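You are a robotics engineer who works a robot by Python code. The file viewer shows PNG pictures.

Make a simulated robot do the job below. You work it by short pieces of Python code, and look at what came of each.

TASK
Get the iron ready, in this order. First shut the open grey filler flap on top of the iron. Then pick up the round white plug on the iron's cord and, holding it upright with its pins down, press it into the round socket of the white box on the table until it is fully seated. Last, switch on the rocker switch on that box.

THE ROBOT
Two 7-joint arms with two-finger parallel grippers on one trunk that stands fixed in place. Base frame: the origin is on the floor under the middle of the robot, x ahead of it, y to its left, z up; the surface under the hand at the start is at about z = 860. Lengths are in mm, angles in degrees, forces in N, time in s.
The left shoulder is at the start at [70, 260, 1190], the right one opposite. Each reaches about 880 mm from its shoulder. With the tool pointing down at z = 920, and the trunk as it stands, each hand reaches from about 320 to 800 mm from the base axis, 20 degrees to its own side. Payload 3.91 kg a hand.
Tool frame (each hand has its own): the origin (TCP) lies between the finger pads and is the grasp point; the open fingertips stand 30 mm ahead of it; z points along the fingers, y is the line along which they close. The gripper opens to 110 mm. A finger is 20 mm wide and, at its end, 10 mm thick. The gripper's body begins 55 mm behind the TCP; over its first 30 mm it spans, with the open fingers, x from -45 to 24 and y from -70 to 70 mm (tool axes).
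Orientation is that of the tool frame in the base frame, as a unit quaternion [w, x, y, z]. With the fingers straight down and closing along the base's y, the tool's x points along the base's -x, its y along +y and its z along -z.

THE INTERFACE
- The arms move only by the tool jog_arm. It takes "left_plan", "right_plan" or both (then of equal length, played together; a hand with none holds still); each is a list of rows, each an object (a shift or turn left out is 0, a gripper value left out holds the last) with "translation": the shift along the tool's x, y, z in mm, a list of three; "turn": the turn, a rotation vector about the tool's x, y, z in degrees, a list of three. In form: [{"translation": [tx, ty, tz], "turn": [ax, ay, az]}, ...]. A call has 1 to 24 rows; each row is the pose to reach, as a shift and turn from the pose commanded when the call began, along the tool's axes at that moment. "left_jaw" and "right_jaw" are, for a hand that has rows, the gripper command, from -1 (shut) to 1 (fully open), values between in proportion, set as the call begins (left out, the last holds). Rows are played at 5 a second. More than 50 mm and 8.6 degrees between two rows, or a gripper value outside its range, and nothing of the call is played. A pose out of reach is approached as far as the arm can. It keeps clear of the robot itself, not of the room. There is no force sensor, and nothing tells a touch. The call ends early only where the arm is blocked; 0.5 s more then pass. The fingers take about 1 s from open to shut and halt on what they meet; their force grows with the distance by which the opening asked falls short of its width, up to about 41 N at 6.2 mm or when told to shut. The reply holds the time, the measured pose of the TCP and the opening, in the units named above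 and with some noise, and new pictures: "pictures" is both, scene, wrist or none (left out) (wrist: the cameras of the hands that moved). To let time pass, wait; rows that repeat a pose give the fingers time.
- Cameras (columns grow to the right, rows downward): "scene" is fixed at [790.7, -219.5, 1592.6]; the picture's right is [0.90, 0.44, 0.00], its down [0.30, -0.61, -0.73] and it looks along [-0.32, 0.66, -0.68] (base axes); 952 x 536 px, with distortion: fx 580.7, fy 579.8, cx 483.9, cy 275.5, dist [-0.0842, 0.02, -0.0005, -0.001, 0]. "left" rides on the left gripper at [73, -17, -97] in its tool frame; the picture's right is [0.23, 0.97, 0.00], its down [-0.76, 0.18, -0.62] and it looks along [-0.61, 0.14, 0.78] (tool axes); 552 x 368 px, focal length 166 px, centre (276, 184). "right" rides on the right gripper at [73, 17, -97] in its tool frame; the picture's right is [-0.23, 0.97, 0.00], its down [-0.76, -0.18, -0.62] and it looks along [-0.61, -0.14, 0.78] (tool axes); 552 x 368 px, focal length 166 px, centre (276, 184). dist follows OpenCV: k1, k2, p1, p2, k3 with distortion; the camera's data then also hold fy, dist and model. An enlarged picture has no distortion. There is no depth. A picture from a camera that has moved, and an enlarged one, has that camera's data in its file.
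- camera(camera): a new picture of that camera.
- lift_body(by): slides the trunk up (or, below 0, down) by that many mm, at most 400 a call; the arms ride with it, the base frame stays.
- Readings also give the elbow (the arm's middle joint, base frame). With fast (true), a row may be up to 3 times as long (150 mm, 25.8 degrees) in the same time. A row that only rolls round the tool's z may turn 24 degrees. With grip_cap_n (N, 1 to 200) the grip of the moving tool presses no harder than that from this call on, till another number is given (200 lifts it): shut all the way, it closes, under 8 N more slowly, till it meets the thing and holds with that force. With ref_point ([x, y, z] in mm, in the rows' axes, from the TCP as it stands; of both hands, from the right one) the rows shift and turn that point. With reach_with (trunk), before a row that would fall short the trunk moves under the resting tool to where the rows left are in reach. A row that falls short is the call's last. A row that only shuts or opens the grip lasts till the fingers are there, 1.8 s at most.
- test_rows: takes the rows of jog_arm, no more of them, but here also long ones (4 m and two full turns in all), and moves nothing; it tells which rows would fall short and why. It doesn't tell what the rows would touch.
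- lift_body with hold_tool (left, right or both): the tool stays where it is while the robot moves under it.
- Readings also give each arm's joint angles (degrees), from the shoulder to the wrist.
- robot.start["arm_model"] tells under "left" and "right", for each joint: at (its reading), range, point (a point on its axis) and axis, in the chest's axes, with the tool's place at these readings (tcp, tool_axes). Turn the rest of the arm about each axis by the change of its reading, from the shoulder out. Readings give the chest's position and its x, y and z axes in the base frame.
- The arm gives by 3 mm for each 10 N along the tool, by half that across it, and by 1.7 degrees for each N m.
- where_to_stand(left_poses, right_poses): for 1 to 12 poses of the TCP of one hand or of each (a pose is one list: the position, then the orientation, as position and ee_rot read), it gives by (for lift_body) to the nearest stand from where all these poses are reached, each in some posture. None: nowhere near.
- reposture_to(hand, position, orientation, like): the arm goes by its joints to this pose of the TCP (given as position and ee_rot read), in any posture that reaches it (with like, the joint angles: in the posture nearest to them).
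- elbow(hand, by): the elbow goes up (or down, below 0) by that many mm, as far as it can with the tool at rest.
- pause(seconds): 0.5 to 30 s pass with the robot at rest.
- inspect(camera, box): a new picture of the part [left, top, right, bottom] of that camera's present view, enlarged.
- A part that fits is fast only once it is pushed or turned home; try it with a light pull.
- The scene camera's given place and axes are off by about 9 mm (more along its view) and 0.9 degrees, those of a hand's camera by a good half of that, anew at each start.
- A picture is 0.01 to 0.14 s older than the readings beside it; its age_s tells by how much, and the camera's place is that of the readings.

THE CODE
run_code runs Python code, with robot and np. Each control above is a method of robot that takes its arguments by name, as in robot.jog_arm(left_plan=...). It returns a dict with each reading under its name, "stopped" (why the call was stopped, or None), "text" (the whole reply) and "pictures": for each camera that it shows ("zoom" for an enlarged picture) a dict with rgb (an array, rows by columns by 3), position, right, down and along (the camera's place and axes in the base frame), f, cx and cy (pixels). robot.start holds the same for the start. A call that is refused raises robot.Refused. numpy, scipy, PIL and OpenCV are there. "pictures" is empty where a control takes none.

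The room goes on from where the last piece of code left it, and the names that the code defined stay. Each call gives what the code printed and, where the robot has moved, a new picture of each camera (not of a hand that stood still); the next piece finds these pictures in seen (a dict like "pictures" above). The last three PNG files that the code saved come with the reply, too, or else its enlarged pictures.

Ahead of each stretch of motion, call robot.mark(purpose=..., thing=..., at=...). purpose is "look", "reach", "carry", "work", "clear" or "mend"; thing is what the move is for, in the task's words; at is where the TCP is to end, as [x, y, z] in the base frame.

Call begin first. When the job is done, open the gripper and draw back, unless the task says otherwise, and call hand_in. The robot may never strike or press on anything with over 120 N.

Request:
begin()

```text
The code runs in /workdir/runs/start0.
t: 0.0
left_position: [376.1, 509.3, 1133.7]
left_ee_rot: [0.0, -0.001, 1.0, 0.0]
left_grip_width: 110.1
left_joint angles: [-6.8, 131.8, 6.5, 114.4, -67.9, 36.0, 126.8]
left_elbow: [131.1, 536.9, 1438.5]
right_position: [449.6, 88.7, 1192.7]
right_ee_rot: [0.0, -0.001, 1.0, -0.001]
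right_grip_width: 109.8
right_joint angles: [142.0, -14.9, -113.7, 78.6, -60.4, 56.3, -172.1]
right_elbow: [300.4, -137.2, 1464.4]
trunk travel left (down, up): [-700.0, 240.0]
chest position: [0.8, 1.0, 1190.4]
chest axes: [[1.0, 0.0004, -0.0001], [-0.0004, 1.0, -0.0003], [0.0001, 0.0003, 1.0]]
at 0 s; pictures: scene, right, left
```

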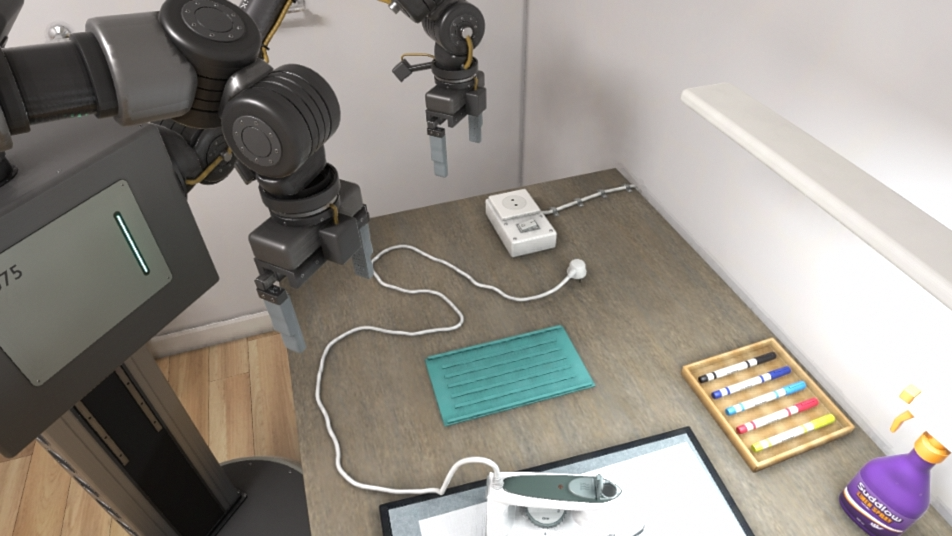

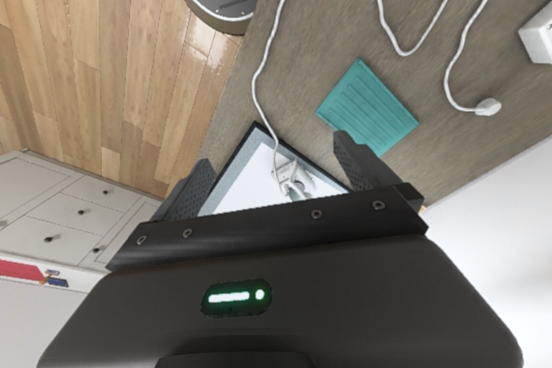

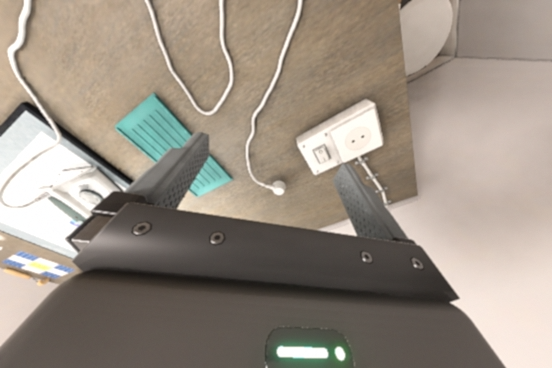

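```python
import json, cv2
from PIL import Image
def show(d):
    for k,v in d.items():
        if k=='pictures':
            for n,p in v.items():
                print(n,{a:(b if a!='rgb' else b.shape) for a,b in p.items()})
        elif k!='text': print(k,v)
show(robot.start)
z1=robot.inspect(camera='scene',box=[470,430,660,536])
z2=robot.inspect(camera='scene',box=[470,170,610,270])
z3=robot.inspect(camera='scene',box=[540,240,620,300])
show(z1)
```

```text
stopped None
t 0.0
left_position [376.1, 509.3, 1133.7]
left_ee_rot [0.0, -0.001, 1.0, 0.0]
left_grip_width 110.1
left_joint angles [-6.8, 131.8, 6.5, 114.4, -67.9, 36.0, 126.8]
left_elbow [131.1, 536.9, 1438.5]
right_position [449.6, 88.7, 1192.7]
right_ee_rot [0.0, -0.001, 1.0, -0.001]
right_grip_width 109.8
right_joint angles [142.0, -14.9, -113.7, 78.6, -60.4, 56.3, -172.1]
right_elbow [300.4, -137.2, 1464.4]
trunk travel left (down, up) [-700.0, 240.0]
chest position [0.8, 1.0, 1190.4]
chest axes [[1.0, 0.0004, -0.0001], [-0.0004, 1.0, -0.0003], [0.0001, 0.0003, 1.0]]
scene {'position': array([ 790.7, -219.5, 1592.6]), 'right': array([0.8984, 0.4393, 0.    ]), 'down': array([ 0.2984, -0.6102, -0.7339]), 'along': array([-0.3224,  0.6593, -0.6792]), 'f': 580.7, 'cx': 483.9, 'cy': 275.5, 'fy': 579.8, 'dist': array([-0.0842,  0.02  , -0.0005, -0.001 ,  0.    ]), 'model': 'radial', 'age_s': 0.029, 'rgb': (536, 952, 3)}
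right {'position': array([ 375.5,  104.9, 1291.6]), 'right': array([2.268e-01, 9.740e-01, 6.000e-04]), 'down': array([ 0.762 , -0.1778,  0.6227]), 'along': array([ 0.6067, -0.1408, -0.7824]), 'f': 166.4, 'cx': 276.0, 'cy': 184.0, 'age_s': 0.053, 'rgb': (368, 552, 3)}
left {'position': array([ 302.8,  491.8, 1230.5]), 'right': array([-0.2282,  0.9736,  0.001 ]), 'down': array([0.7622, 0.178 , 0.6223]), 'along': array([ 0.6057,  0.1428, -0.7828]), 'f': 166.4, 'cx': 276.0, 'cy': 184.0, 'age_s': 0.031, 'rgb': (368, 552, 3)}
arm_model {'left': {'at': [-6.79, 131.76, 6.53, 114.44, -67.93, 36.04, 126.79], 'range': [[-66.0, 170.0], [-23.0, 147.0], [-147.0, 147.0], [2.0, 144.0], [-84.0, 84.0], [-115.0, 115.0], [-172.0, 172.0]], 'point': [[69.8, 187.5, 0.1], [69.8, 259.8, 0.2], [78.8, 344.5, 75.3], [130.5, 539.7, 249.5], [348.5, 472.2, 197.2], [375.8, 508.7, 134.5], [375.8, 508.7, 79.5]], 'axis': [[0.0, -1.0, -0.0003], [0.993, 0.0, -0.118], [-0.0786, -0.7458, -0.6615], [0.0254, 0.6619, -0.7492], [-0.4839, -0.6476, -0.5886], [-0.8011, 0.5985, 0.0001], [-0.0001, -0.0003, 1.0]], 'slides': [False, False, False, False, False, False, False], 'tcp': [375.8, 508.8, -55.5], 'tool_axes': [[-1.0, -0.0005, -0.0001], [-0.0005, 1.0, 0.0003], [0.0001, 0.0003, -1.0]]}, 'right': {'at': [141.99, -14.87, -113.73, 78.62, -60.43, 56.31, -172.09], 'range': [[-66.0, 170.0], [-23.0, 147.0], [-147.0, 147.0], [2.0, 144.0], [-84.0, 84.0], [-115.0, 115.0], [-172.0, 172.0]], 'point': [[69.8, -188.1, 0.0], [69.8, -260.5, 0.0], [137.4, -231.4, 86.5], [300.4, -136.0, 274.8], [383.9, 79.4, 237.1], [447.8, 88.3, 194.1], [447.8, 88.3, 139.1]], 'axis': [[0.0, -1.0, -0.0003], [0.788, 0.0002, -0.6157], [0.5951, 0.2564, 0.7617], [-0.7849, 0.3888, 0.4824], [0.5494, 0.0767, 0.8321], [-0.1382, 0.9904, -0.0001], [0.0, -0.0001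, -1.0]], 'slides': [False, False, False, False, False, False, False], 'tcp': [447.8, 88.3, 4.1], 'tool_axes': [[-1.0, -0.0007, 0.0], [-0.0007, 1.0, -0.0001], [0.0, -0.0001, -1.0]]}}
stopped None
4.79 times; it has an f, cx and cy of its own 
zoom {'position': array([ 790.7, -219.5, 1592.6]), 'right': array([0.8984, 0.4393, 0.    ]), 'down': array([ 0.2984, -0.6102, -0.7339]), 'along': array([-0.3224,  0.6593, -0.6792]), 'f': 2781.6, 'cx': 76.3, 'cy': -745.9, 'age_s': 0.029, 'rgb': (537, 952, 3)}
at 0 s; pictures: 002_zoom.png, 003_zoom.png, 004_zoom.png
```

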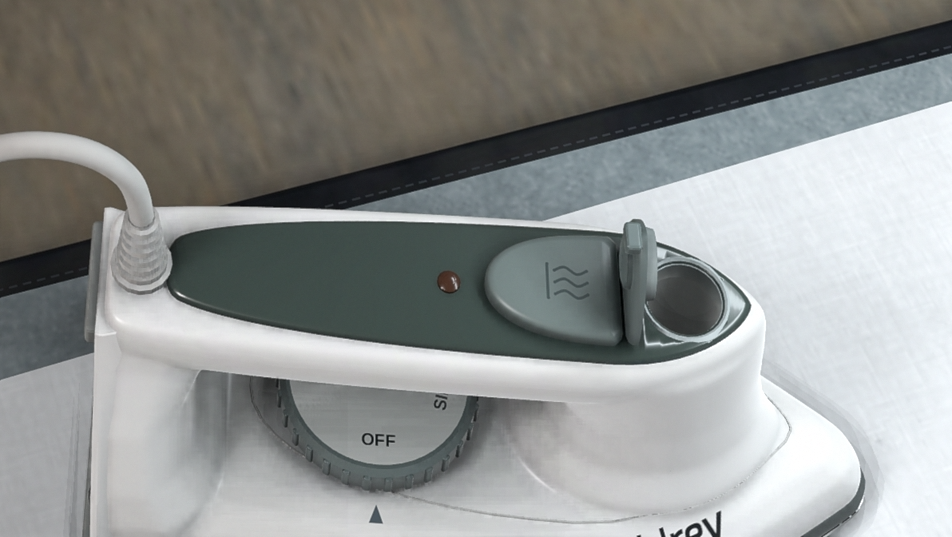

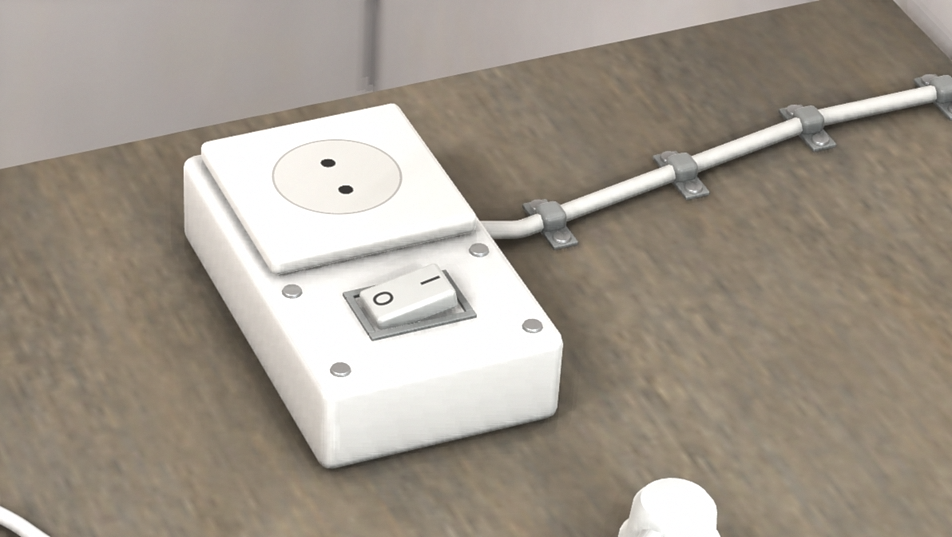

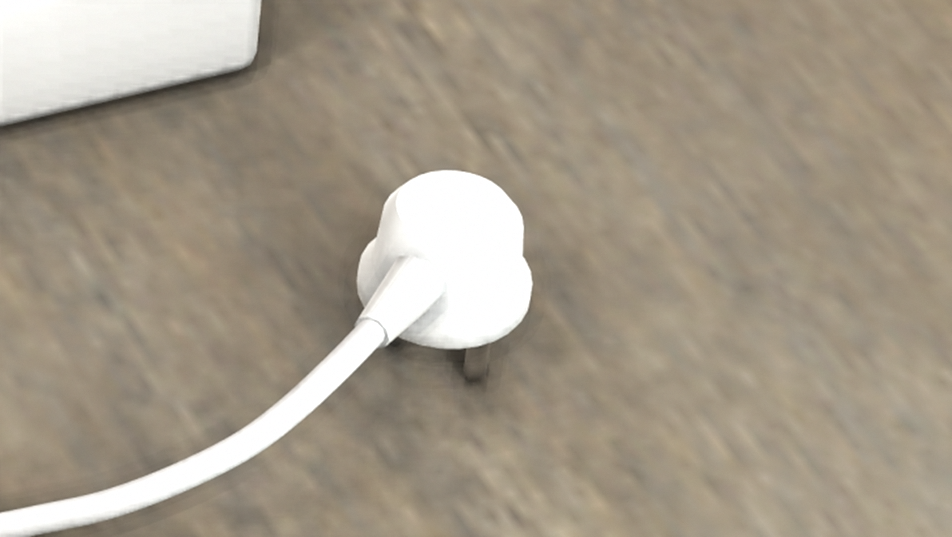

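```python
from scipy.spatial.transform import Rotation as Rot
def ray(p,u,v):
    if 'dist' in p and p['dist'] is not None:
        K=np.array([[p['f'],0,p['cx']],[0,p.get('fy',p['f']),p['cy']],[0,0,1.]])
        x,y=cv2.undistortPoints(np.array([[[u,v]]],float),K,np.array(p['dist']))[0,0]
    else:
        x=(u-p['cx'])/p['f'];y=(v-p['cy'])/p['f']
    d=x*np.array(p['right'])+y*np.array(p['down'])+np.array(p['along'])
    return np.array(p['position'],float),d/np.linalg.norm(d)
def onz(p,u,v,z):
    o,d=ray(p,u,v); return o+d*(z-o[2])/d[2]
def tri(*obs):
    A=np.zeros((3,3));b=np.zeros(3);rs=[]
    for p,u,v in obs:
        o,d=ray(p,u,v);M=np.eye(3)-np.outer(d,d);A+=M;b+=M@o;rs.append((o,M))
    X=np.linalg.solve(A,b)
    return X.round(1),[round(float(np.linalg.norm(M@(X-o))),1) for o,M in rs]
def proj(p,X):
    r=np.array(X,float)-p['position'];x=r@p['right']/(r@p['along']);y=r@p['down']/(r@p['along'])
    if 'dist' in p:
        k1,k2,p1,p2,k3=p['dist'];r2=x*x+y*y;k=1+k1*r2+k2*r2*r2
        x,y=x*k+2*p1*x*y+p2*(r2+2*x*x),y*k+p1*(r2+2*y*y)+2*p2*x*y
    return np.array([p['f']*x+p['cx'],p.get('fy',p['f'])*y+p['cy']])
def Z(cam,box): return robot.inspect(camera=cam,box=box)['pictures']['zoom']
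S_iron=z1['pictures']['zoom'];S_box=z2['pictures']['zoom'];S_plug=z3['pictures']['zoom']
L_box=Z('left',[280,85,400,185]);L_plug=Z('left',[240,160,315,210]);L_iron=Z('left',[10,140,145,250])
```

```text
at 0 s; pictures: 005_zoom.png, 006_zoom.png, 007_zoom.png
```

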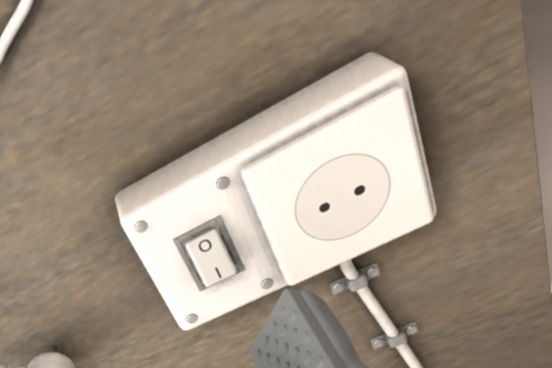

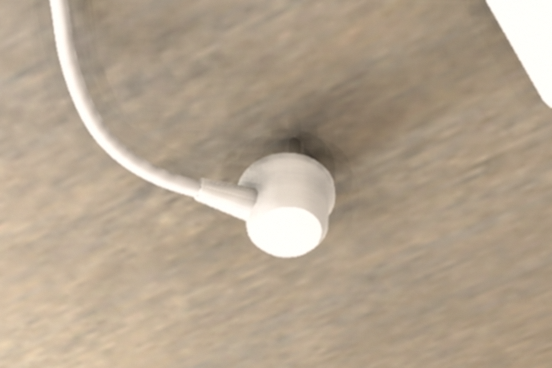

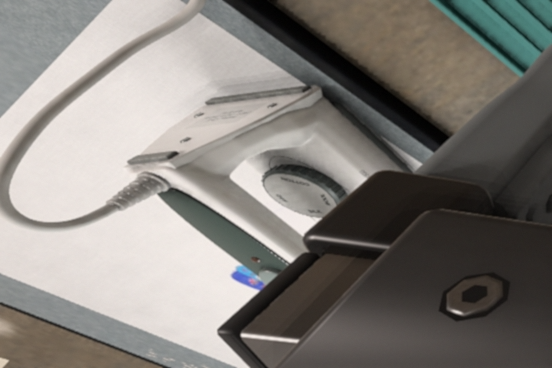

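```python
R_plug=Z('right',[450,80,525,130]);R_iron=Z('right',[250,145,340,205]);R_box=Z('right',[470,10,552,70])
```

```text
at 0 s; pictures: 008_zoom.png, 009_zoom.png, 010_zoom.png
```

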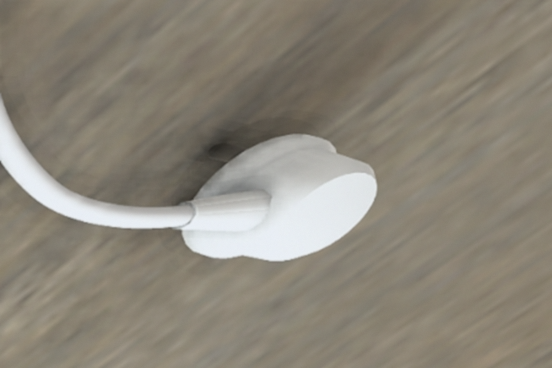

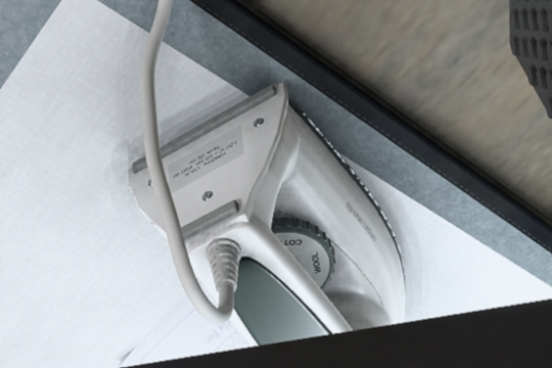

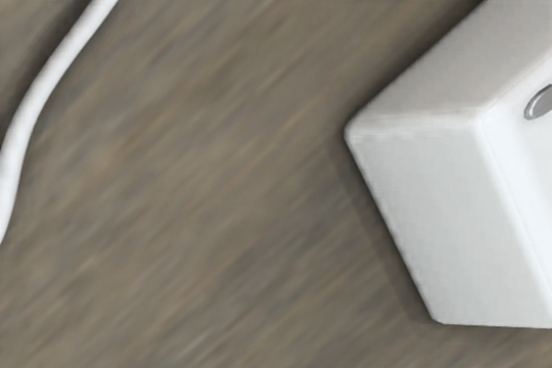

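```python
print('hole far',tri((S_box,328,162),(L_box,360,190)))
print('hole near',tri((S_box,345,189),(L_box,324,207)))
for a,b in [((291,291),(223,183)),((479,250),(267,284)),((532,325),(192,318)),((340,369),(141,226))]:
    print('screw',tri((S_box,*a),(L_box,*b)))
print('screw R',tri((S_box,340,369),(L_box,141,226),(R_box,543,102)))
print('O',tri((S_box,383,298),(L_box,205,245)))
print('I',tri((S_box,430,280),(L_box,218,273)))
print('box corner bottom', tri((S_box,328,467),(R_box,345,133)))
print('led',tri((S_iron,448,282),(L_iron,257,260)))
print('relief base',tri((S_iron,142,268),(L_iron,157,182),(R_iron,223,250)))
print('plug top',tri((S_plug,458,215),(L_plug,285,232),(R_plug,328,218)))
print('plug relief end',tri((S_plug,372,333),(L_plug,198,188),(R_plug,188,214)))
print('pin tip',tri((S_plug,476,378),(L_plug,296,140)))
```

```text
hole far (array([402.2, 712.8, 877.6]), [0.3, 0.3])
hole near (array([416.5, 696.4, 879.5]), [0.5, 0.5])
screw (array([420.1, 634.5, 872.3]), [2.2, 2.2])
screw (array([476.4, 689.4, 874.6]), [0.1, 0.1])
screw (array([512.6, 650. , 877.8]), [0.9, 0.9])
screw (array([457.2, 594.7, 876.1]), [2.9, 2.9])
screw R (array([455.8, 595.1, 877.8]), [3.4, 3.2, 2.9])
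O (array([457.4, 636.3, 880.6]), [1.7, 1.7])
I (array([471.4, 649.6, 885.3]), [0.8, 0.8])
box corner bottom (array([456.9, 594.4, 831.4]), [0.5, 0.5])
led (array([724.7,  99. , 967.3]), [7.5, 7.5])
relief base (array([653.2,  71.5, 960.4]), [11.7, 6.8, 7.5])
plug top (array([594.4, 570.4, 885. ]), [2.7, 2.2, 3.0])
plug relief end (array([587.8, 536.2, 876.9]), [3.7, 2.8, 3.4])
pin tip (array([599.3, 578.4, 827.9]), [6.9, 6.9])
at 0 s; pictures: none, as the robot has not moved
```

```python
S_fR1=Z('scene',[250,290,330,360]);S_fR2=Z('scene',[330,220,410,290]);S_fL=Z('scene',[400,110,510,185])
```

```text
at 0 s; pictures: 011_zoom.png, 012_zoom.png, 013_zoom.png
```

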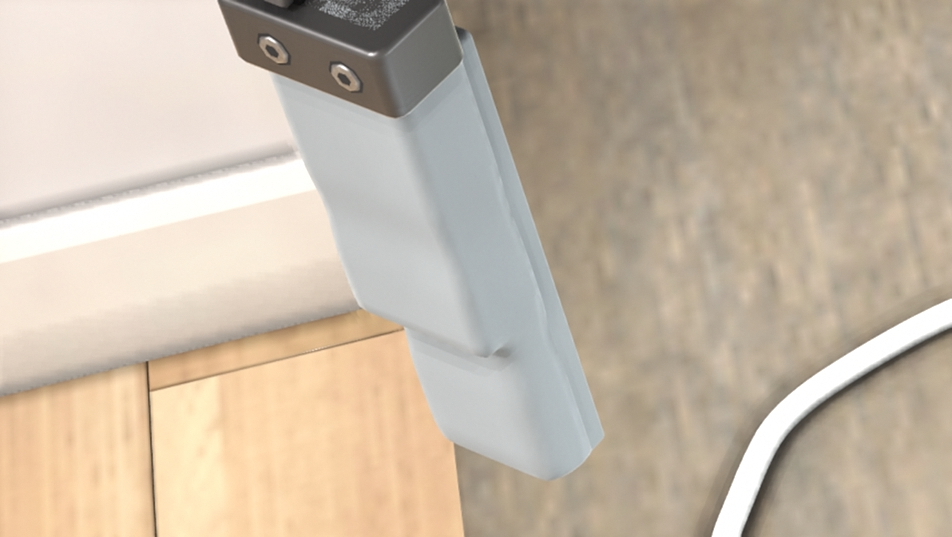

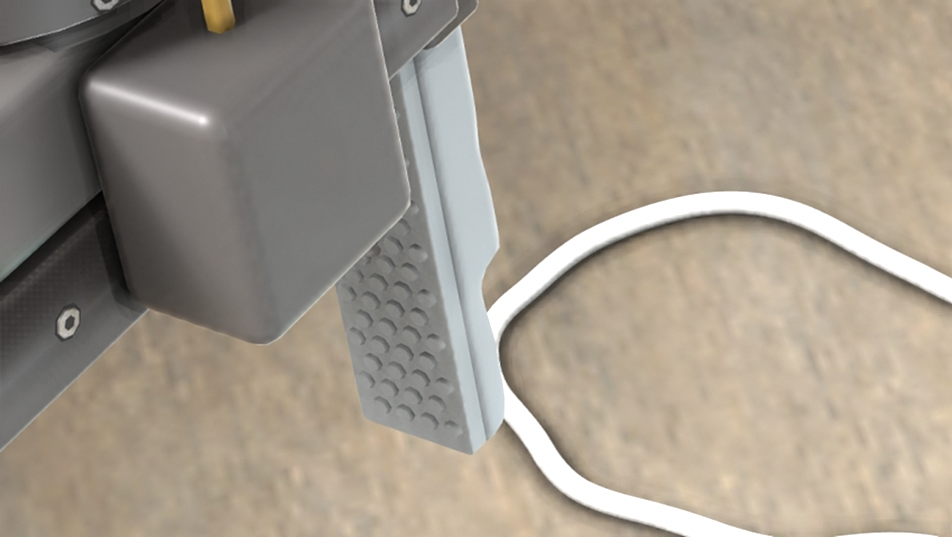

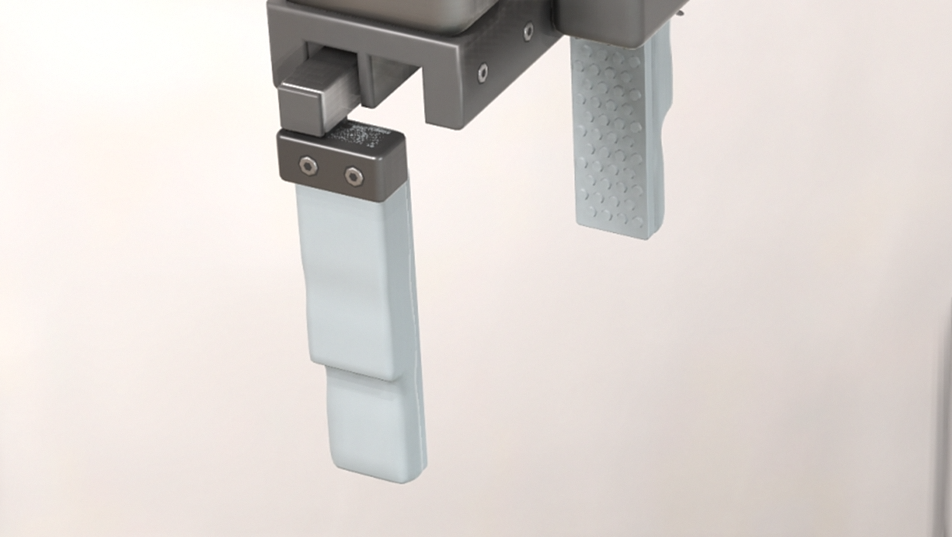

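```python
L_f1=Z('left',[150,120,240,180]);L_f2=Z('left',[310,150,400,210]);L_mat=Z('left',[100,80,250,210])
```

```text
at 0 s; pictures: 014_zoom.png, 015_zoom.png, 016_zoom.png
```

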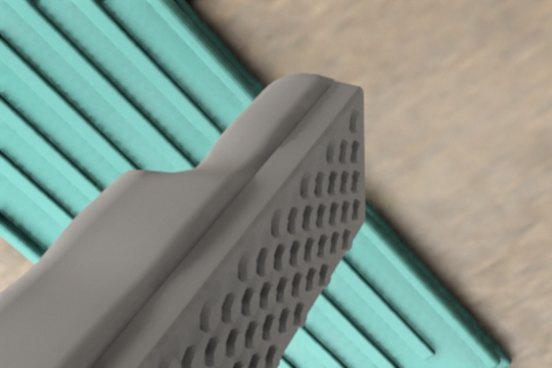

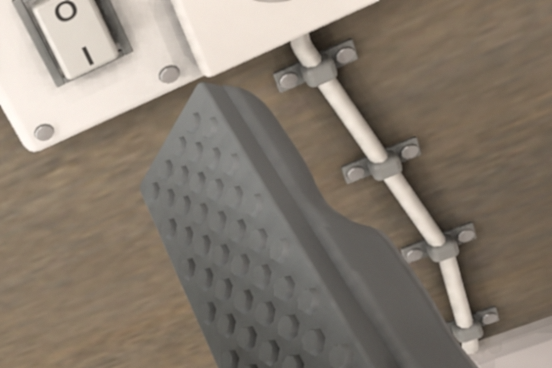

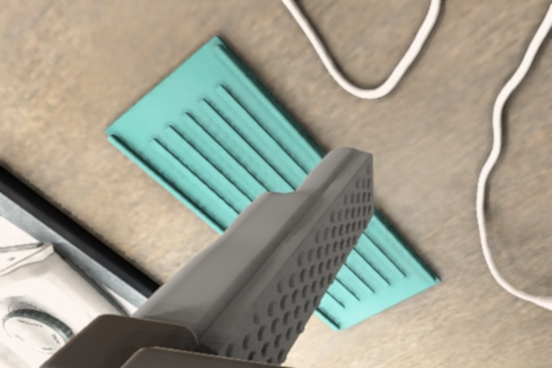

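```python
R_f1=Z('right',[155,145,245,205]);R_f2=Z('right',[310,120,400,180]);R_mat=Z('right',[295,50,445,165])
```

```text
at 0 s; pictures: 017_zoom.png, 018_zoom.png, 019_zoom.png
```

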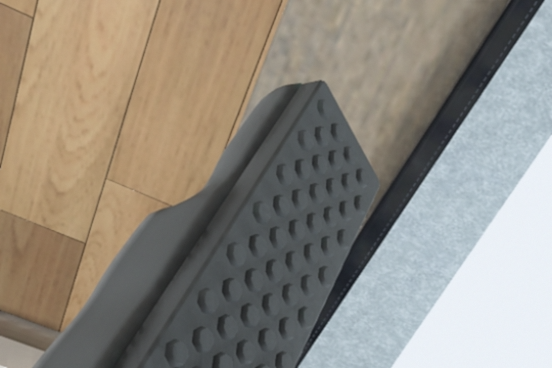

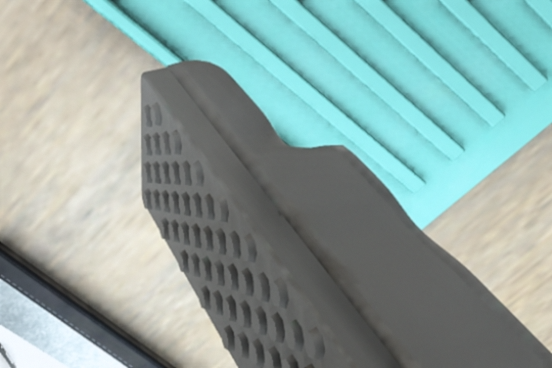

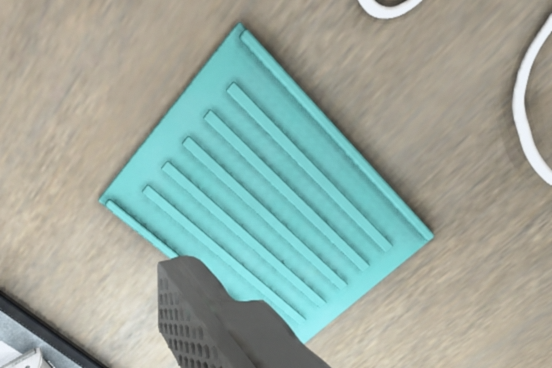

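```python
S_mat=Z('scene',[415,315,615,430]);S_pad=Z('scene',[360,440,530,536]);R_pad=Z('right',[210,100,330,180])
```

```text
at 0 s; pictures: 020_zoom.png, 021_zoom.png, 022_zoom.png
```

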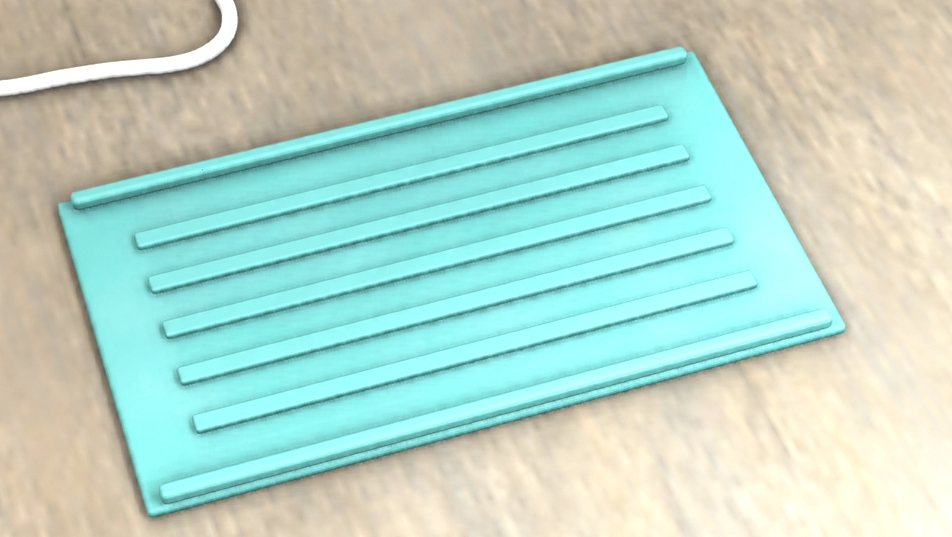

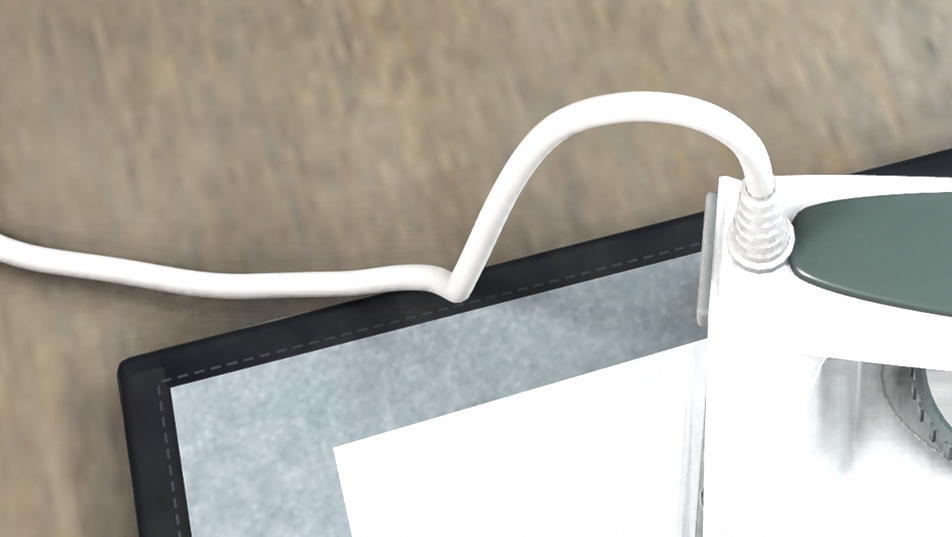

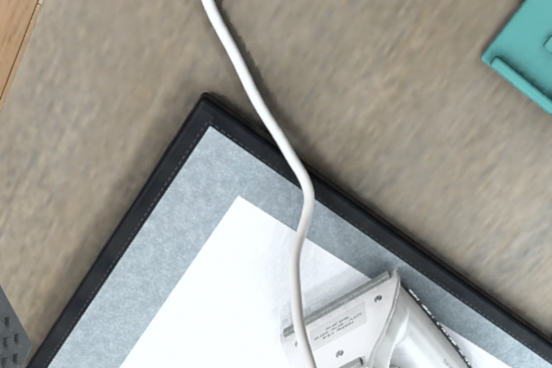

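```python
L_pad=Z('left',[0,90,90,150]);L_mat2=Z('left',[105,85,195,145]); L_clip=Z('left',[340,140,430,210])
```

```text
at 0 s; pictures: 023_zoom.png, 024_zoom.png, 025_zoom.png
```

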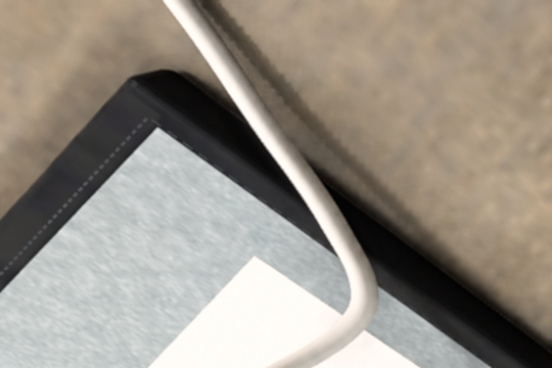

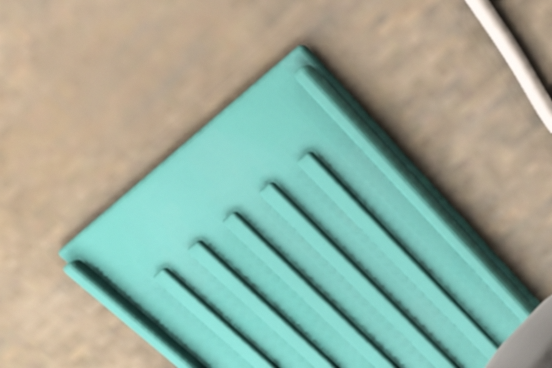

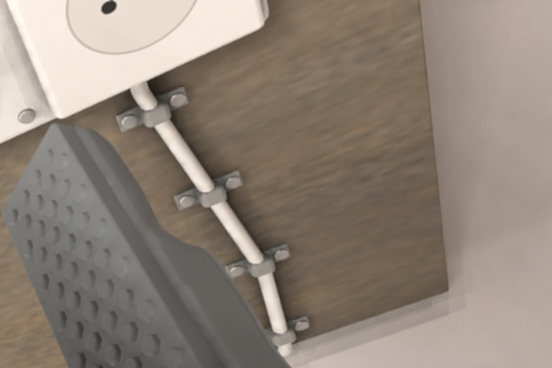

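```python
from scipy.optimize import least_squares
MOUNT={'left':(np.array([73,-17,-97.]),),'right':(np.array([73,17,-97.]),)}
def qR(q): return Rot.from_quat([q[1],q[2],q[3],q[0]]).as_matrix()
def Rq(R):
    q=Rot.from_matrix(R).as_quat(); return [q[3],q[0],q[1],q[2]]
def camR(p):
    M=np.array([p['right'],p['down'],p['along']]).T; U,_,V=np.linalg.svd(M); return U@V
R0=np.diag([-1.,1,-1])
# nominal camera axes in tool frame
def _nom(s):
    a=np.radians(13.17);t=np.radians(38.5)
    r=np.array([s*np.sin(a),np.cos(a),0]); h=np.array([-np.cos(a),s*np.sin(a),0])
    al=h*np.sin(t)+np.array([0,0,1])*np.cos(t); dn=np.cross(al,r)
    return np.array([r,dn,al]).T
CT={'left':_nom(1),'right':_nom(-1)}
print(CT['left'].T.round(3))
def toolpose(p,cam):
    R=camR(p)@CT[cam].T
    return np.array(p['position'])-R@MOUNT[cam][0],R
for c in ['left','right']: print(toolpose(robot.start['pictures'][c],c))
OBS=[]  # (cam, station, pic,u,v,pt,sig)
def add(cam,st,p,pt,u,v,sig=1.5): OBS.append((cam,st,p,u,v,pt,sig))
STN={('left',0):robot.start['pictures']['left'],('right',0):robot.start['pictures']['right']}
def F(h,st,sx,sy,w=55.): return ('F',h,st,sx,sy,w)
add('scene',0,S_fR2,F('right',0,-1,1),472,454,3);add('scene',0,S_fR2,F('right',0,1,1),365,418,3);add('scene',0,S_fR1,F('right',0,-1,-1),604,437,3)
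add('scene',0,S_fL,F('left',0,-1,1),648,239,3);add('scene',0,S_fL,F('left',0,1,1),577,224,3);add('scene',0,S_fL,F('left',0,-1,-1),427,467,3)
add('left',0,L_f1,F('left',0,1,-1),362,87,3);add('left',0,L_f1,F('left',0,-1,-1),365,218,3);add('left',0,L_f2,F('left',0,1,1),203,82,3);add('left',0,L_f2,F('left',0,-1,1),139,188,3)
add('right',0,R_f1,F('right',0,1,-1),322,81,3);add('right',0,R_f1,F('right',0,-1,-1),379,186,3);add('right',0,R_f2,F('right',0,1,1),142,73,3);add('right',0,R_f2,F('right',0,-1,1),143,206,3)
def pt(name,*l,sig=1.5):
    for cam,st,p,u,v in l: add(cam,st,p,name,u,v,sig)
s=lambda p,u,v:('scene',0,p,u,v); l=lambda p,u,v,st=0:('left',st,p,u,v); r=lambda p,u,v,st=0:('right',st,p,u,v)
pt('hF',s(S_box,328,162.5),l(L_box,360,190),sig=1);pt('hN',s(S_box,345.5,189),l(L_box,324,207),sig=1)
pt('s1',s(S_box,291,291),l(L_box,223,183));pt('s2',s(S_box,479,250),l(L_box,267,284));pt('s3',s(S_box,532,325),l(L_box,192,318));pt('s4',s(S_box,340,369),l(L_box,141,226),r(R_box,544,102))
pt('O',s(S_box,383,298),l(L_box,205,245));pt('I',s(S_box,430,280),l(L_box,218,273))
pt('bc',s(S_box,328,467),r(R_box,345,133),sig=4)
pt('led',s(S_iron,448,282),l(L_iron,257,260),sig=2)
pt('mA',s(S_mat,59,204),r(R_mat,240,23),l(L_mat2,302,47),sig=2);pt('mB',s(S_mat,694,53),r(R_mat,434,237),l(L_mat,440,281),sig=2);pt('mD',s(S_mat,148,513),r(R_mat,99,200),l(L_mat2,60,253),sig=2)
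pt('pad',s(S_pad,171,387),r(R_pad,211,126),l(L_pad,158,127),sig=1);pt('cloth',s(S_pad,333,448),r(R_pad,239,195),l(L_pad,254,256),sig=1)
pt('c1',s(S_box,563,238),l(L_clip,129,121),sig=2);pt('c2',s(S_box,694,188),l(L_clip,186,201),sig=2);pt('c3',s(S_box,820,139),l(L_clip,236,270),sig=2)
pt('ptop',s(S_plug,458,215),l(L_plug,285,232),r(R_plug,328,218),sig=6)
pt('prel',s(S_plug,372,333),l(L_plug,198,188),r(R_plug,188,214),sig=5)
CAL={}
def corr(p,cam,st=None,cal=None):
    cal=cal or CAL
    R=camR(p);o=np.array(p['position'],float)
    if (cam,st) in cal:
        e=cal[(cam,st)];o=o+e[:3];R=Rot.from_rotvec(np.radians(e[3:])).as_matrix()@R
    e=cal[cam];o=o+R@e[:3];R=R@Rot.from_rotvec(np.radians(e[3:])).as_matrix()
    q=dict(p);q.update(position=o,right=R[:,0],down=R[:,1],along=R[:,2]);return q
PTS={}
def BA(extra=None,verbose=True):
    global CAL,PTS
    names=sorted({o[5] for o in OBS if isinstance(o[5],str)});sts=list(STN)
    x0=[np.zeros(18+6*len(sts)+3)]
    for n in names: x0.append(PTS[n] if n in PTS else tri(*[(o[2],o[3],o[4]) for o in OBS if o[5]==n])[0])
    x0=np.concatenate(x0);k=18+6*len(sts)
    TP={s_:toolpose(STN[s_],s_[0]) for s_ in sts}
    def un(x):
        cal={'scene':x[:6],'left':x[6:12],'right':x[12:18]}
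        for i,s_ in enumerate(sts): cal[s_]=x[18+6*i:24+6*i]
        return cal,x[k:k+3],{n:x[k+3+3*i:k+6+3*i] for i,n in enumerate(names)}
    def res(x):
        cal,fg,P=un(x);out=[];cache={}
        for cam,st,p,u,v,n,sig in OBS:
            if isinstance(n,str): X=P[n]
            else:
                _,h,s2,sx,sy,w=n;t,R=TP[(h,s2)];e=cal[(h,s2)]
                X=t+e[:3]+Rot.from_rotvec(np.radians(e[3:])).as_matrix()@R@np.array([sx*(10+fg[0]),sy*(w+fg[1]),30+fg[2]])
            if id(p) not in cache: cache[id(p)]=corr(p,cam,st,cal)
            out.append((proj(cache[id(p)],X)-[u,v])/sig)
        out+= [x[:3]/[5,5,9],x[3:6]/0.55,x[6:9]/3.5,x[9:12]/.35,x[12:15]/3.5,x[15:18]/.35,fg/0.7]
        for s_ in sts: out+=[cal[s_][:3]/0.6,cal[s_][3:]/0.1]
        if extra: out.append(extra(P))
        return np.concatenate(out)
    S=least_squares(res,x0,loss='soft_l1',f_scale=2)
    CAL,fg,PTS=un(S.x);rr=res(S.x)
    cov=np.linalg.pinv(S.jac.T@S.jac);sd=np.sqrt(np.diag(cov))
    if verbose:
        print('cost',S.cost,'fg',fg.round(2))
        for c in CAL: print(c,CAL[c].round(2))
        for i,n in enumerate(names): print(n,PTS[n].round(1),sd[k+3+3*i:k+6+3*i].round(1))
        for i,o in enumerate(OBS):
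            if np.abs(rr[2*i:2*i+2]).max()>2: print('  bad',o[0],o[1],o[5],(rr[2*i:2*i+2]*o[6]).round(1))
BA()
```

```text
[[ 0.228  0.974  0.   ]
 [-0.762  0.178 -0.623]
 [-0.606  0.142  0.783]]
(array([ 375.74689593,  508.91751358, 1133.48071788]), array([[-9.99999813e-01, -3.75778158e-04, -4.81466212e-04],
       [-3.76225047e-04,  9.99999498e-01,  9.28429686e-04],
       [ 4.81117087e-04,  9.28610653e-04, -9.99999453e-01]]))
(array([ 448.55992697,   88.02849509, 1194.62268619]), array([[-9.99999318e-01, -1.08660342e-03,  4.27881303e-04],
       [-1.08638645e-03,  9.99999281e-01,  5.06975851e-04],
       [-4.28431878e-04,  5.06510661e-04, -9.99999780e-01]]))
cost 13.17333776795249 fg [-0.31  0.69  0.13]
scene [ -4.57  -3.99 -10.45   0.51  -0.54   0.57]
left [-1.85 -0.53  5.31 -0.25  0.32 -0.22]
right [ 4.8   5.17 -2.95  0.14  0.41 -0.5 ]
('left', 0) [ 0.1  -0.08 -0.08  0.02 -0.01  0.01]
('right', 0) [-0.04  0.1   0.02  0.    0.01  0.02]
I [461.2 637.4 908.7] [1.2 1.6 1.9]
O [447.8 624.5 904.9] [1.2 1.6 1.9]
bc [449.2 573.5 862.6] [1.5 3.4 3.7]
c1 [476.  746.6 860. ] [1.4 2.4 2.5]
c2 [512.6 801.  860.6] [1.5 2.7 2.6]
c3 [548.9 855.6 861.1] [1.6 3.  2.7]
cloth [558.1  30.9 873.1] [1.5 1.1 1.8]
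hF [395.7 691.7 907.9] [1.2 1.8 2. ]
hN [409.2 677.7 908.3] [1.1 1.7 1.9]
led [716.7 105.5 967.1] [1.7 1.2 2. ]
mA [423.7 276.4 861.5] [1.3 0.9 1.6]
mB [602.4 442.2 861.2] [1.5 1.6 2.2]
mD [514.4 178.7 861.3] [1.4 1.  1.7]
pad [515.   26.8 872.8] [1.5 1.1 1.8]
prel [577.1 533.4 892. ] [1.4 1.8 2.2]
ptop [583.1 566.5 900.3] [1.5 2.1 2.5]
s1 [412.2 621.  899.2] [1.2 1.5 1.9]
s2 [466.2 674.8 899. ] [1.2 1.8 2. ]
s3 [501.3 639.7 899.1] [1.2 1.7 1.9]
s4 [447.8 585.6 899.1] [1.1 1.4 1.8]
at 0 s; pictures: none, as the robot has not moved
```

```python
S_flap=Z('scene',[562,466,632,512])
Sc=corr(S_iron,'scene')
for n,(u,v) in dict(relief=(142,268),led=(448,282),btnrear=(485,285),btnfront=(612,290),hingeN=(632,344),hole=(688,299),tip=(750,303)).items():
    print(n,[onz(Sc,u,v,z).round(1) for z in (960,967,974)])
print(tri((Sc,142,268),(corr(L_iron,'left',0),157,182),(corr(R_iron,'right',0),223,250)))
```

```text
relief [array([647.1,  80.1, 960. ]), array([648.6,  76.8, 967. ]), array([650.2,  73.5, 974. ])]
led [array([715.8, 109.1, 960. ]), array([716.6, 105.5, 967. ]), array([717.4, 101.8, 974. ])]
btnrear [array([724.2, 112.3, 960. ]), array([724.9, 108.6, 967. ]), array([725.6, 104.9, 974. ])]
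btnfront [array([752.4, 124.4, 960. ]), array([752.8, 120.6, 967. ]), array([753.2, 116.8, 974. ])]
hingeN [array([761. , 113.4, 960. ]), array([761.3, 109.7, 967. ]), array([761.6, 106. , 974. ])]
hole [array([769.7, 130.2, 960. ]), array([769.9, 126.3, 967. ]), array([770.1, 122.4, 974. ])]
tip [array([783.5, 135.7, 960. ]), array([783.5, 131.7, 967. ]), array([783.6, 127.8, 974. ])]
(array([648.2,  77.8, 964.6]), [0.1, 0.8, 0.8])
at 0 s; pictures: 026_zoom.png
```

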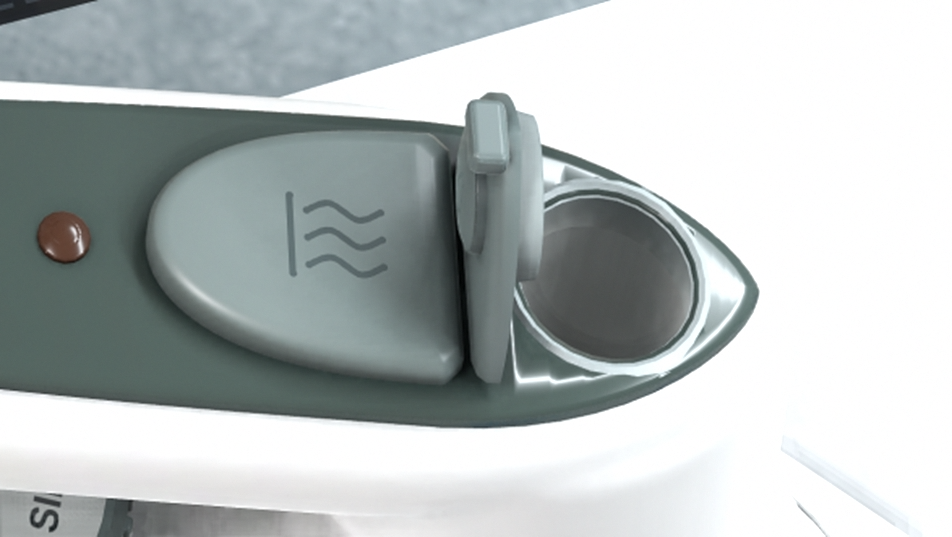

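```python
Sf=corr(S_flap,'scene')
ang=np.radians(22.0);fw=np.array([np.cos(ang),np.sin(ang),0]);lf=np.array([-np.sin(ang),np.cos(ang),0]);up=np.array([0,0,1.])
LED=PTS['led']
def onplane(p,u,v,P0,n):
    o,d=ray(p,u,v);return o+d*((P0-o)@n)/(d@n)
for n,(u,v) in dict(led=(64,237),btnrear=(148,240),sym=(291,234),btnfront=(440,255),tab=(488,130),hole=(612,277),tip=(758,293),dimple=(465,200)).items():
    X=onplane(Sf,u,v,LED,lf);print(n,X.round(1),'along',round((X-LED)@fw,1))
for n,(u,v) in dict(hingeN=(490,380),btnN=(445,382),btnF=(430,135)).items():
    for z in (962,966,970):
        X=onz(Sf,u,v,z);print(n,z,'along',round((X-LED)@fw,1),'lat',round((X-LED)@lf,1))
def Rtool(yaw,tilt=0):
    # yaw: heading of the tool's -x ; tilt: fingers swung toward that heading
    return Rot.from_euler('z',yaw,degrees=True).as_matrix()@Rot.from_euler('y',-tilt,degrees=True).as_matrix()@R0
CMD={'left':(np.array([375.9,509.0,1133.6]),R0.copy()),'right':(np.array([448.7,88.3,1194.2]),R0.copy())}
def rows(h,poses):
    p0,Rr=CMD[h]
    return [dict(translation=[float(a) for a in Rr.T@(np.array(p)-p0)],turn=[float(a) for a in Rot.from_matrix(Rr.T@R).as_rotvec(degrees=True)]) for p,R in poses]
for t in (20,30,40,45):
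    R=Rtool(22,t);tip=np.array([775,129,968.])
    print(t,R[:,2].round(2),robot.test_rows(right_plan=rows('right',[(tip-R[:,2]*30+[-50,-20,50],R),(tip-R[:,2]*30,R)]))['text'])
```

```text
led [716.8 105.5 967.2] along 0.1
btnrear [724.9 108.8 967.7] along 8.9
sym [738.4 114.2 970.7] along 23.4
btnfront [752.9 120.1 968.2] along 39.1
tab [754.6 120.8 994.4] along 40.9
hole [769.7 126.9 965.8] along 57.2
tip [783.9 132.6 964.2] along 72.5
dimple [754.1 120.6 980. ] along 40.3
hingeN 962 along 44.3 lat -10.2
hingeN 966 along 43.6 lat -12.2
hingeN 970 along 43.0 lat -14.2
btnN 962 along 39.6 lat -10.7
btnN 966 along 39.0 lat -12.7
btnN 970 along 38.4 lat -14.7
btnF 962 along 40.0 lat 16.8
btnF 966 along 39.3 lat 14.6
btnF 970 along 38.7 lat 12.5
20 [ 0.32  0.13 -0.94] right hand would fall short: row 1, 2 (row 1: the arm would meet the robot's body; short by 297.0 mm and 28.0 degrees; no clear posture reaches the last pose from here; with reach_with the robot looks for a place from which the rows are in reach)
30 [ 0.46  0.19 -0.87] right hand would fall short: row 1, 2 (row 1: the arm would meet the robot's body; short by 289.0 mm and 36.0 degrees; no clear posture reaches the last pose from here; it does with the tool turned by [11.0, -28.0, 0.0] degrees about the base axes; with reach_with the robot looks for a place from which the rows are in reach)
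40 [ 0.6   0.24 -0.77] right hand would fall short: row 1, 2 (row 1: the arm would meet the robot's body; short by 267.0 mm and 40.0 degrees; another posture of the arm reaches the last pose; with reach_with the robot looks for a place from which the rows are in reach)
45 [ 0.66  0.26 -0.71] right hand would fall short: row 1, 2 (row 1: the arm would meet the robot's body; short by 233.0 mm and 39.0 degrees; another posture of the arm reaches the last pose; with reach_with the robot looks for a place from which the rows are in reach)
at 0 s; pictures: scene
```

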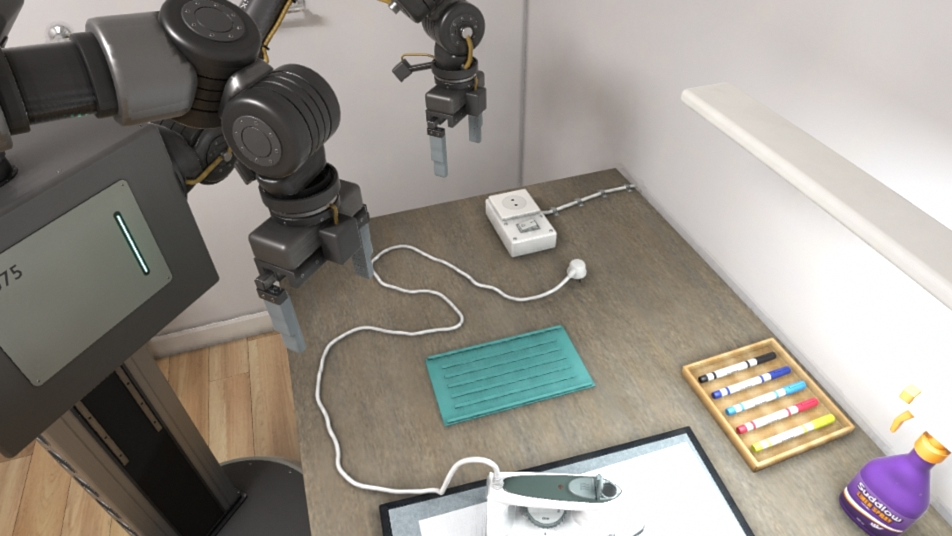

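```python
tip=np.array([775,129,968.])
for h in ('left','right'):
  for yaw in ((22,0,-20) if h=='left' else (0,22,45)):
    for t in (0,20,30,45):
        R=Rtool(yaw,t)
        print(h,yaw,t,robot.test_rows(**{h+'_plan':rows(h,[(tip-R[:,2]*30+[-50,-20,50],R),(tip-R[:,2]*30,R)])})['text'][:230])
```

```text
left 22 0 left hand would fall short: row 1, 2 (row 1: joint 2, 5 at its end (1 is at the shoulder); short by 258.0 mm and 11.0 degrees; no clear posture reaches the last pose from here; it does with the tool turned by [11.0, -28.0, 0.0] de
left 22 20 left hand would fall short: row 1, 2 (row 1: joint 2, 5 at its end (1 is at the shoulder); short by 228.0 mm and 13.0 degrees; another posture of the arm reaches the last pose; with reach_with the robot looks for a place from whic
left 22 30 left hand would fall short: row 1, 2 (row 1: joint 2, 5, 7 at its end (1 is at the shoulder); short by 217.0 mm and 14.0 degrees; another posture of the arm reaches the last pose; with reach_with the robot looks for a place from w
left 22 45 left hand would fall short: row 1, 2 (row 1: joint 5, 7 at its end (1 is at the shoulder); short by 268.0 mm and 26.0 degrees; another posture of the arm reaches the last pose; with reach_with the robot looks for a place from whic
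left 0 0 left hand would fall short: row 1, 2 (row 1: joint 2, 5 at its end (1 is at the shoulder); short by 258.0 mm and 0.0 degrees; no clear posture reaches the last pose from here; it does with the tool turned by [0.0, -30.0, 0.0] degr
left 0 20 left hand would fall short: row 1, 2 (row 1: joint 1, 2, 5 at its end (1 is at the shoulder); short by 202.0 mm and 7.0 degrees; another posture of the arm reaches the last pose; with reach_with the robot looks for a place from wh
left 0 30 left hand would fall short: row 1, 2 (row 1: joint 1, 2 at its end (1 is at the shoulder); short by 181.0 mm and 10.0 degrees; another posture of the arm reaches the last pose; with reach_with the robot looks for a place from whic
left 0 45 left hand would fall short: row 1, 2 (row 1: joint 1, 2 at its end (1 is at the shoulder); short by 157.0 mm and 13.0 degrees; another posture of the arm reaches the last pose; with reach_with the robot looks for a place from whic
left -20 0 left hand would fall short: row 1, 2 (row 1: joint 2, 5 at its end (1 is at the shoulder); short by 258.0 mm and 10.0 degrees; no clear posture reaches the last pose from here; it does with the tool turned by [-10.0, -28.0, 0.0] d
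left -20 20 left hand would fall short: row 1, 2 (row 1: joint 1, 2 at its end (1 is at the shoulder); short by 185.0 mm and 10.0 degrees; another posture of the arm reaches the last pose; with reach_with the robot looks for a place from whic
left -20 30 left hand would fall short: row 1, 2 (row 1: joint 1, 2 at its end (1 is at the shoulder); short by 150.0 mm and 10.0 degrees; another posture of the arm reaches the last pose; with reach_with the robot looks for a place from whic
left -20 45 left hand would fall short: row 1, 2 (row 1: joint 1, 2 at its end (1 is at the shoulder); short by 102.0 mm and 9.0 degrees; another posture of the arm reaches the last pose; with reach_with the robot looks for a place from which
right 0 0 right hand would fall short: row 1, 2 (row 1: the arm would meet the robot's body; short by 308.0 mm and 0.0 degrees; no clear posture reaches the last pose from here; with reach_with the robot looks for a place from which the row
right 0 20 right hand would fall short: row 1, 2 (row 1: the arm would meet the robot's body; short by 298.0 mm and 19.0 degrees; no clear posture reaches the last pose from here; with reach_with the robot looks for a place from which the ro
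right 0 30 right hand would fall short: row 1, 2 (row 1: the arm would meet the robot's body; short by 294.0 mm and 29.0 degrees; no clear posture reaches the last pose from here; it does with the tool turned by [18.0, -21.0, 11.0] degrees a
right 0 45 right hand would fall short: row 1, 2 (row 1: the arm would meet the robot's body; short by 287.0 mm and 44.0 degrees; another posture of the arm reaches the last pose; with reach_with the robot looks for a place from which the ro
right 22 0 right hand would fall short: row 1, 2 (row 1: the arm would meet the robot's body; short by 309.0 mm and 22.0 degrees; no clear posture reaches the last pose from here; with reach_with the robot looks for a place from which the ro
right 22 20 right hand would fall short: row 1, 2 (row 1: the arm would meet the robot's body; short by 297.0 mm and 28.0 degrees; no clear posture reaches the last pose from here; with reach_with the robot looks for a place from which the ro
right 22 30 right hand would fall short: row 1, 2 (row 1: the arm would meet the robot's body; short by 289.0 mm and 36.0 degrees; no clear posture reaches the last pose from here; it does with the tool turned by [11.0, -28.0, 0.0] degrees ab
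right 22 45 right hand would fall short: row 1, 2 (row 1: the arm would meet the robot's body; short by 233.0 mm and 39.0 degrees; another posture of the arm reaches the last pose; with reach_with the robot looks for a place from which the ro
right 45 0 right hand would fall short: row 1, 2 (row 1: the arm would meet the robot's body; short by 309.0 mm and 45.0 degrees; no clear posture reaches the last pose from here; with reach_with the robot looks for a place from which the ro
right 45 20 right hand would fall short: row 1, 2 (row 1: the arm would meet the robot's body; short by 296.0 mm and 47.0 degrees; no clear posture reaches the last pose from here; with reach_with the robot looks for a place from which the ro
right 45 30 right hand would fall short: row 1, 2 (row 1: the arm would meet the robot's body; short by 281.0 mm and 49.0 degrees; no clear posture reaches the last pose from here; it does with the tool turned by [21.0, -21.0, 0.0] degrees ab
right 45 45 right hand would fall short: row 1, 2 (row 1: the arm would meet the robot's body; short by 208.0 mm and 43.0 degrees; another posture of the arm reaches the last pose; with reach_with the robot looks for a place from which the ro
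at 0 s; pictures: scene
```

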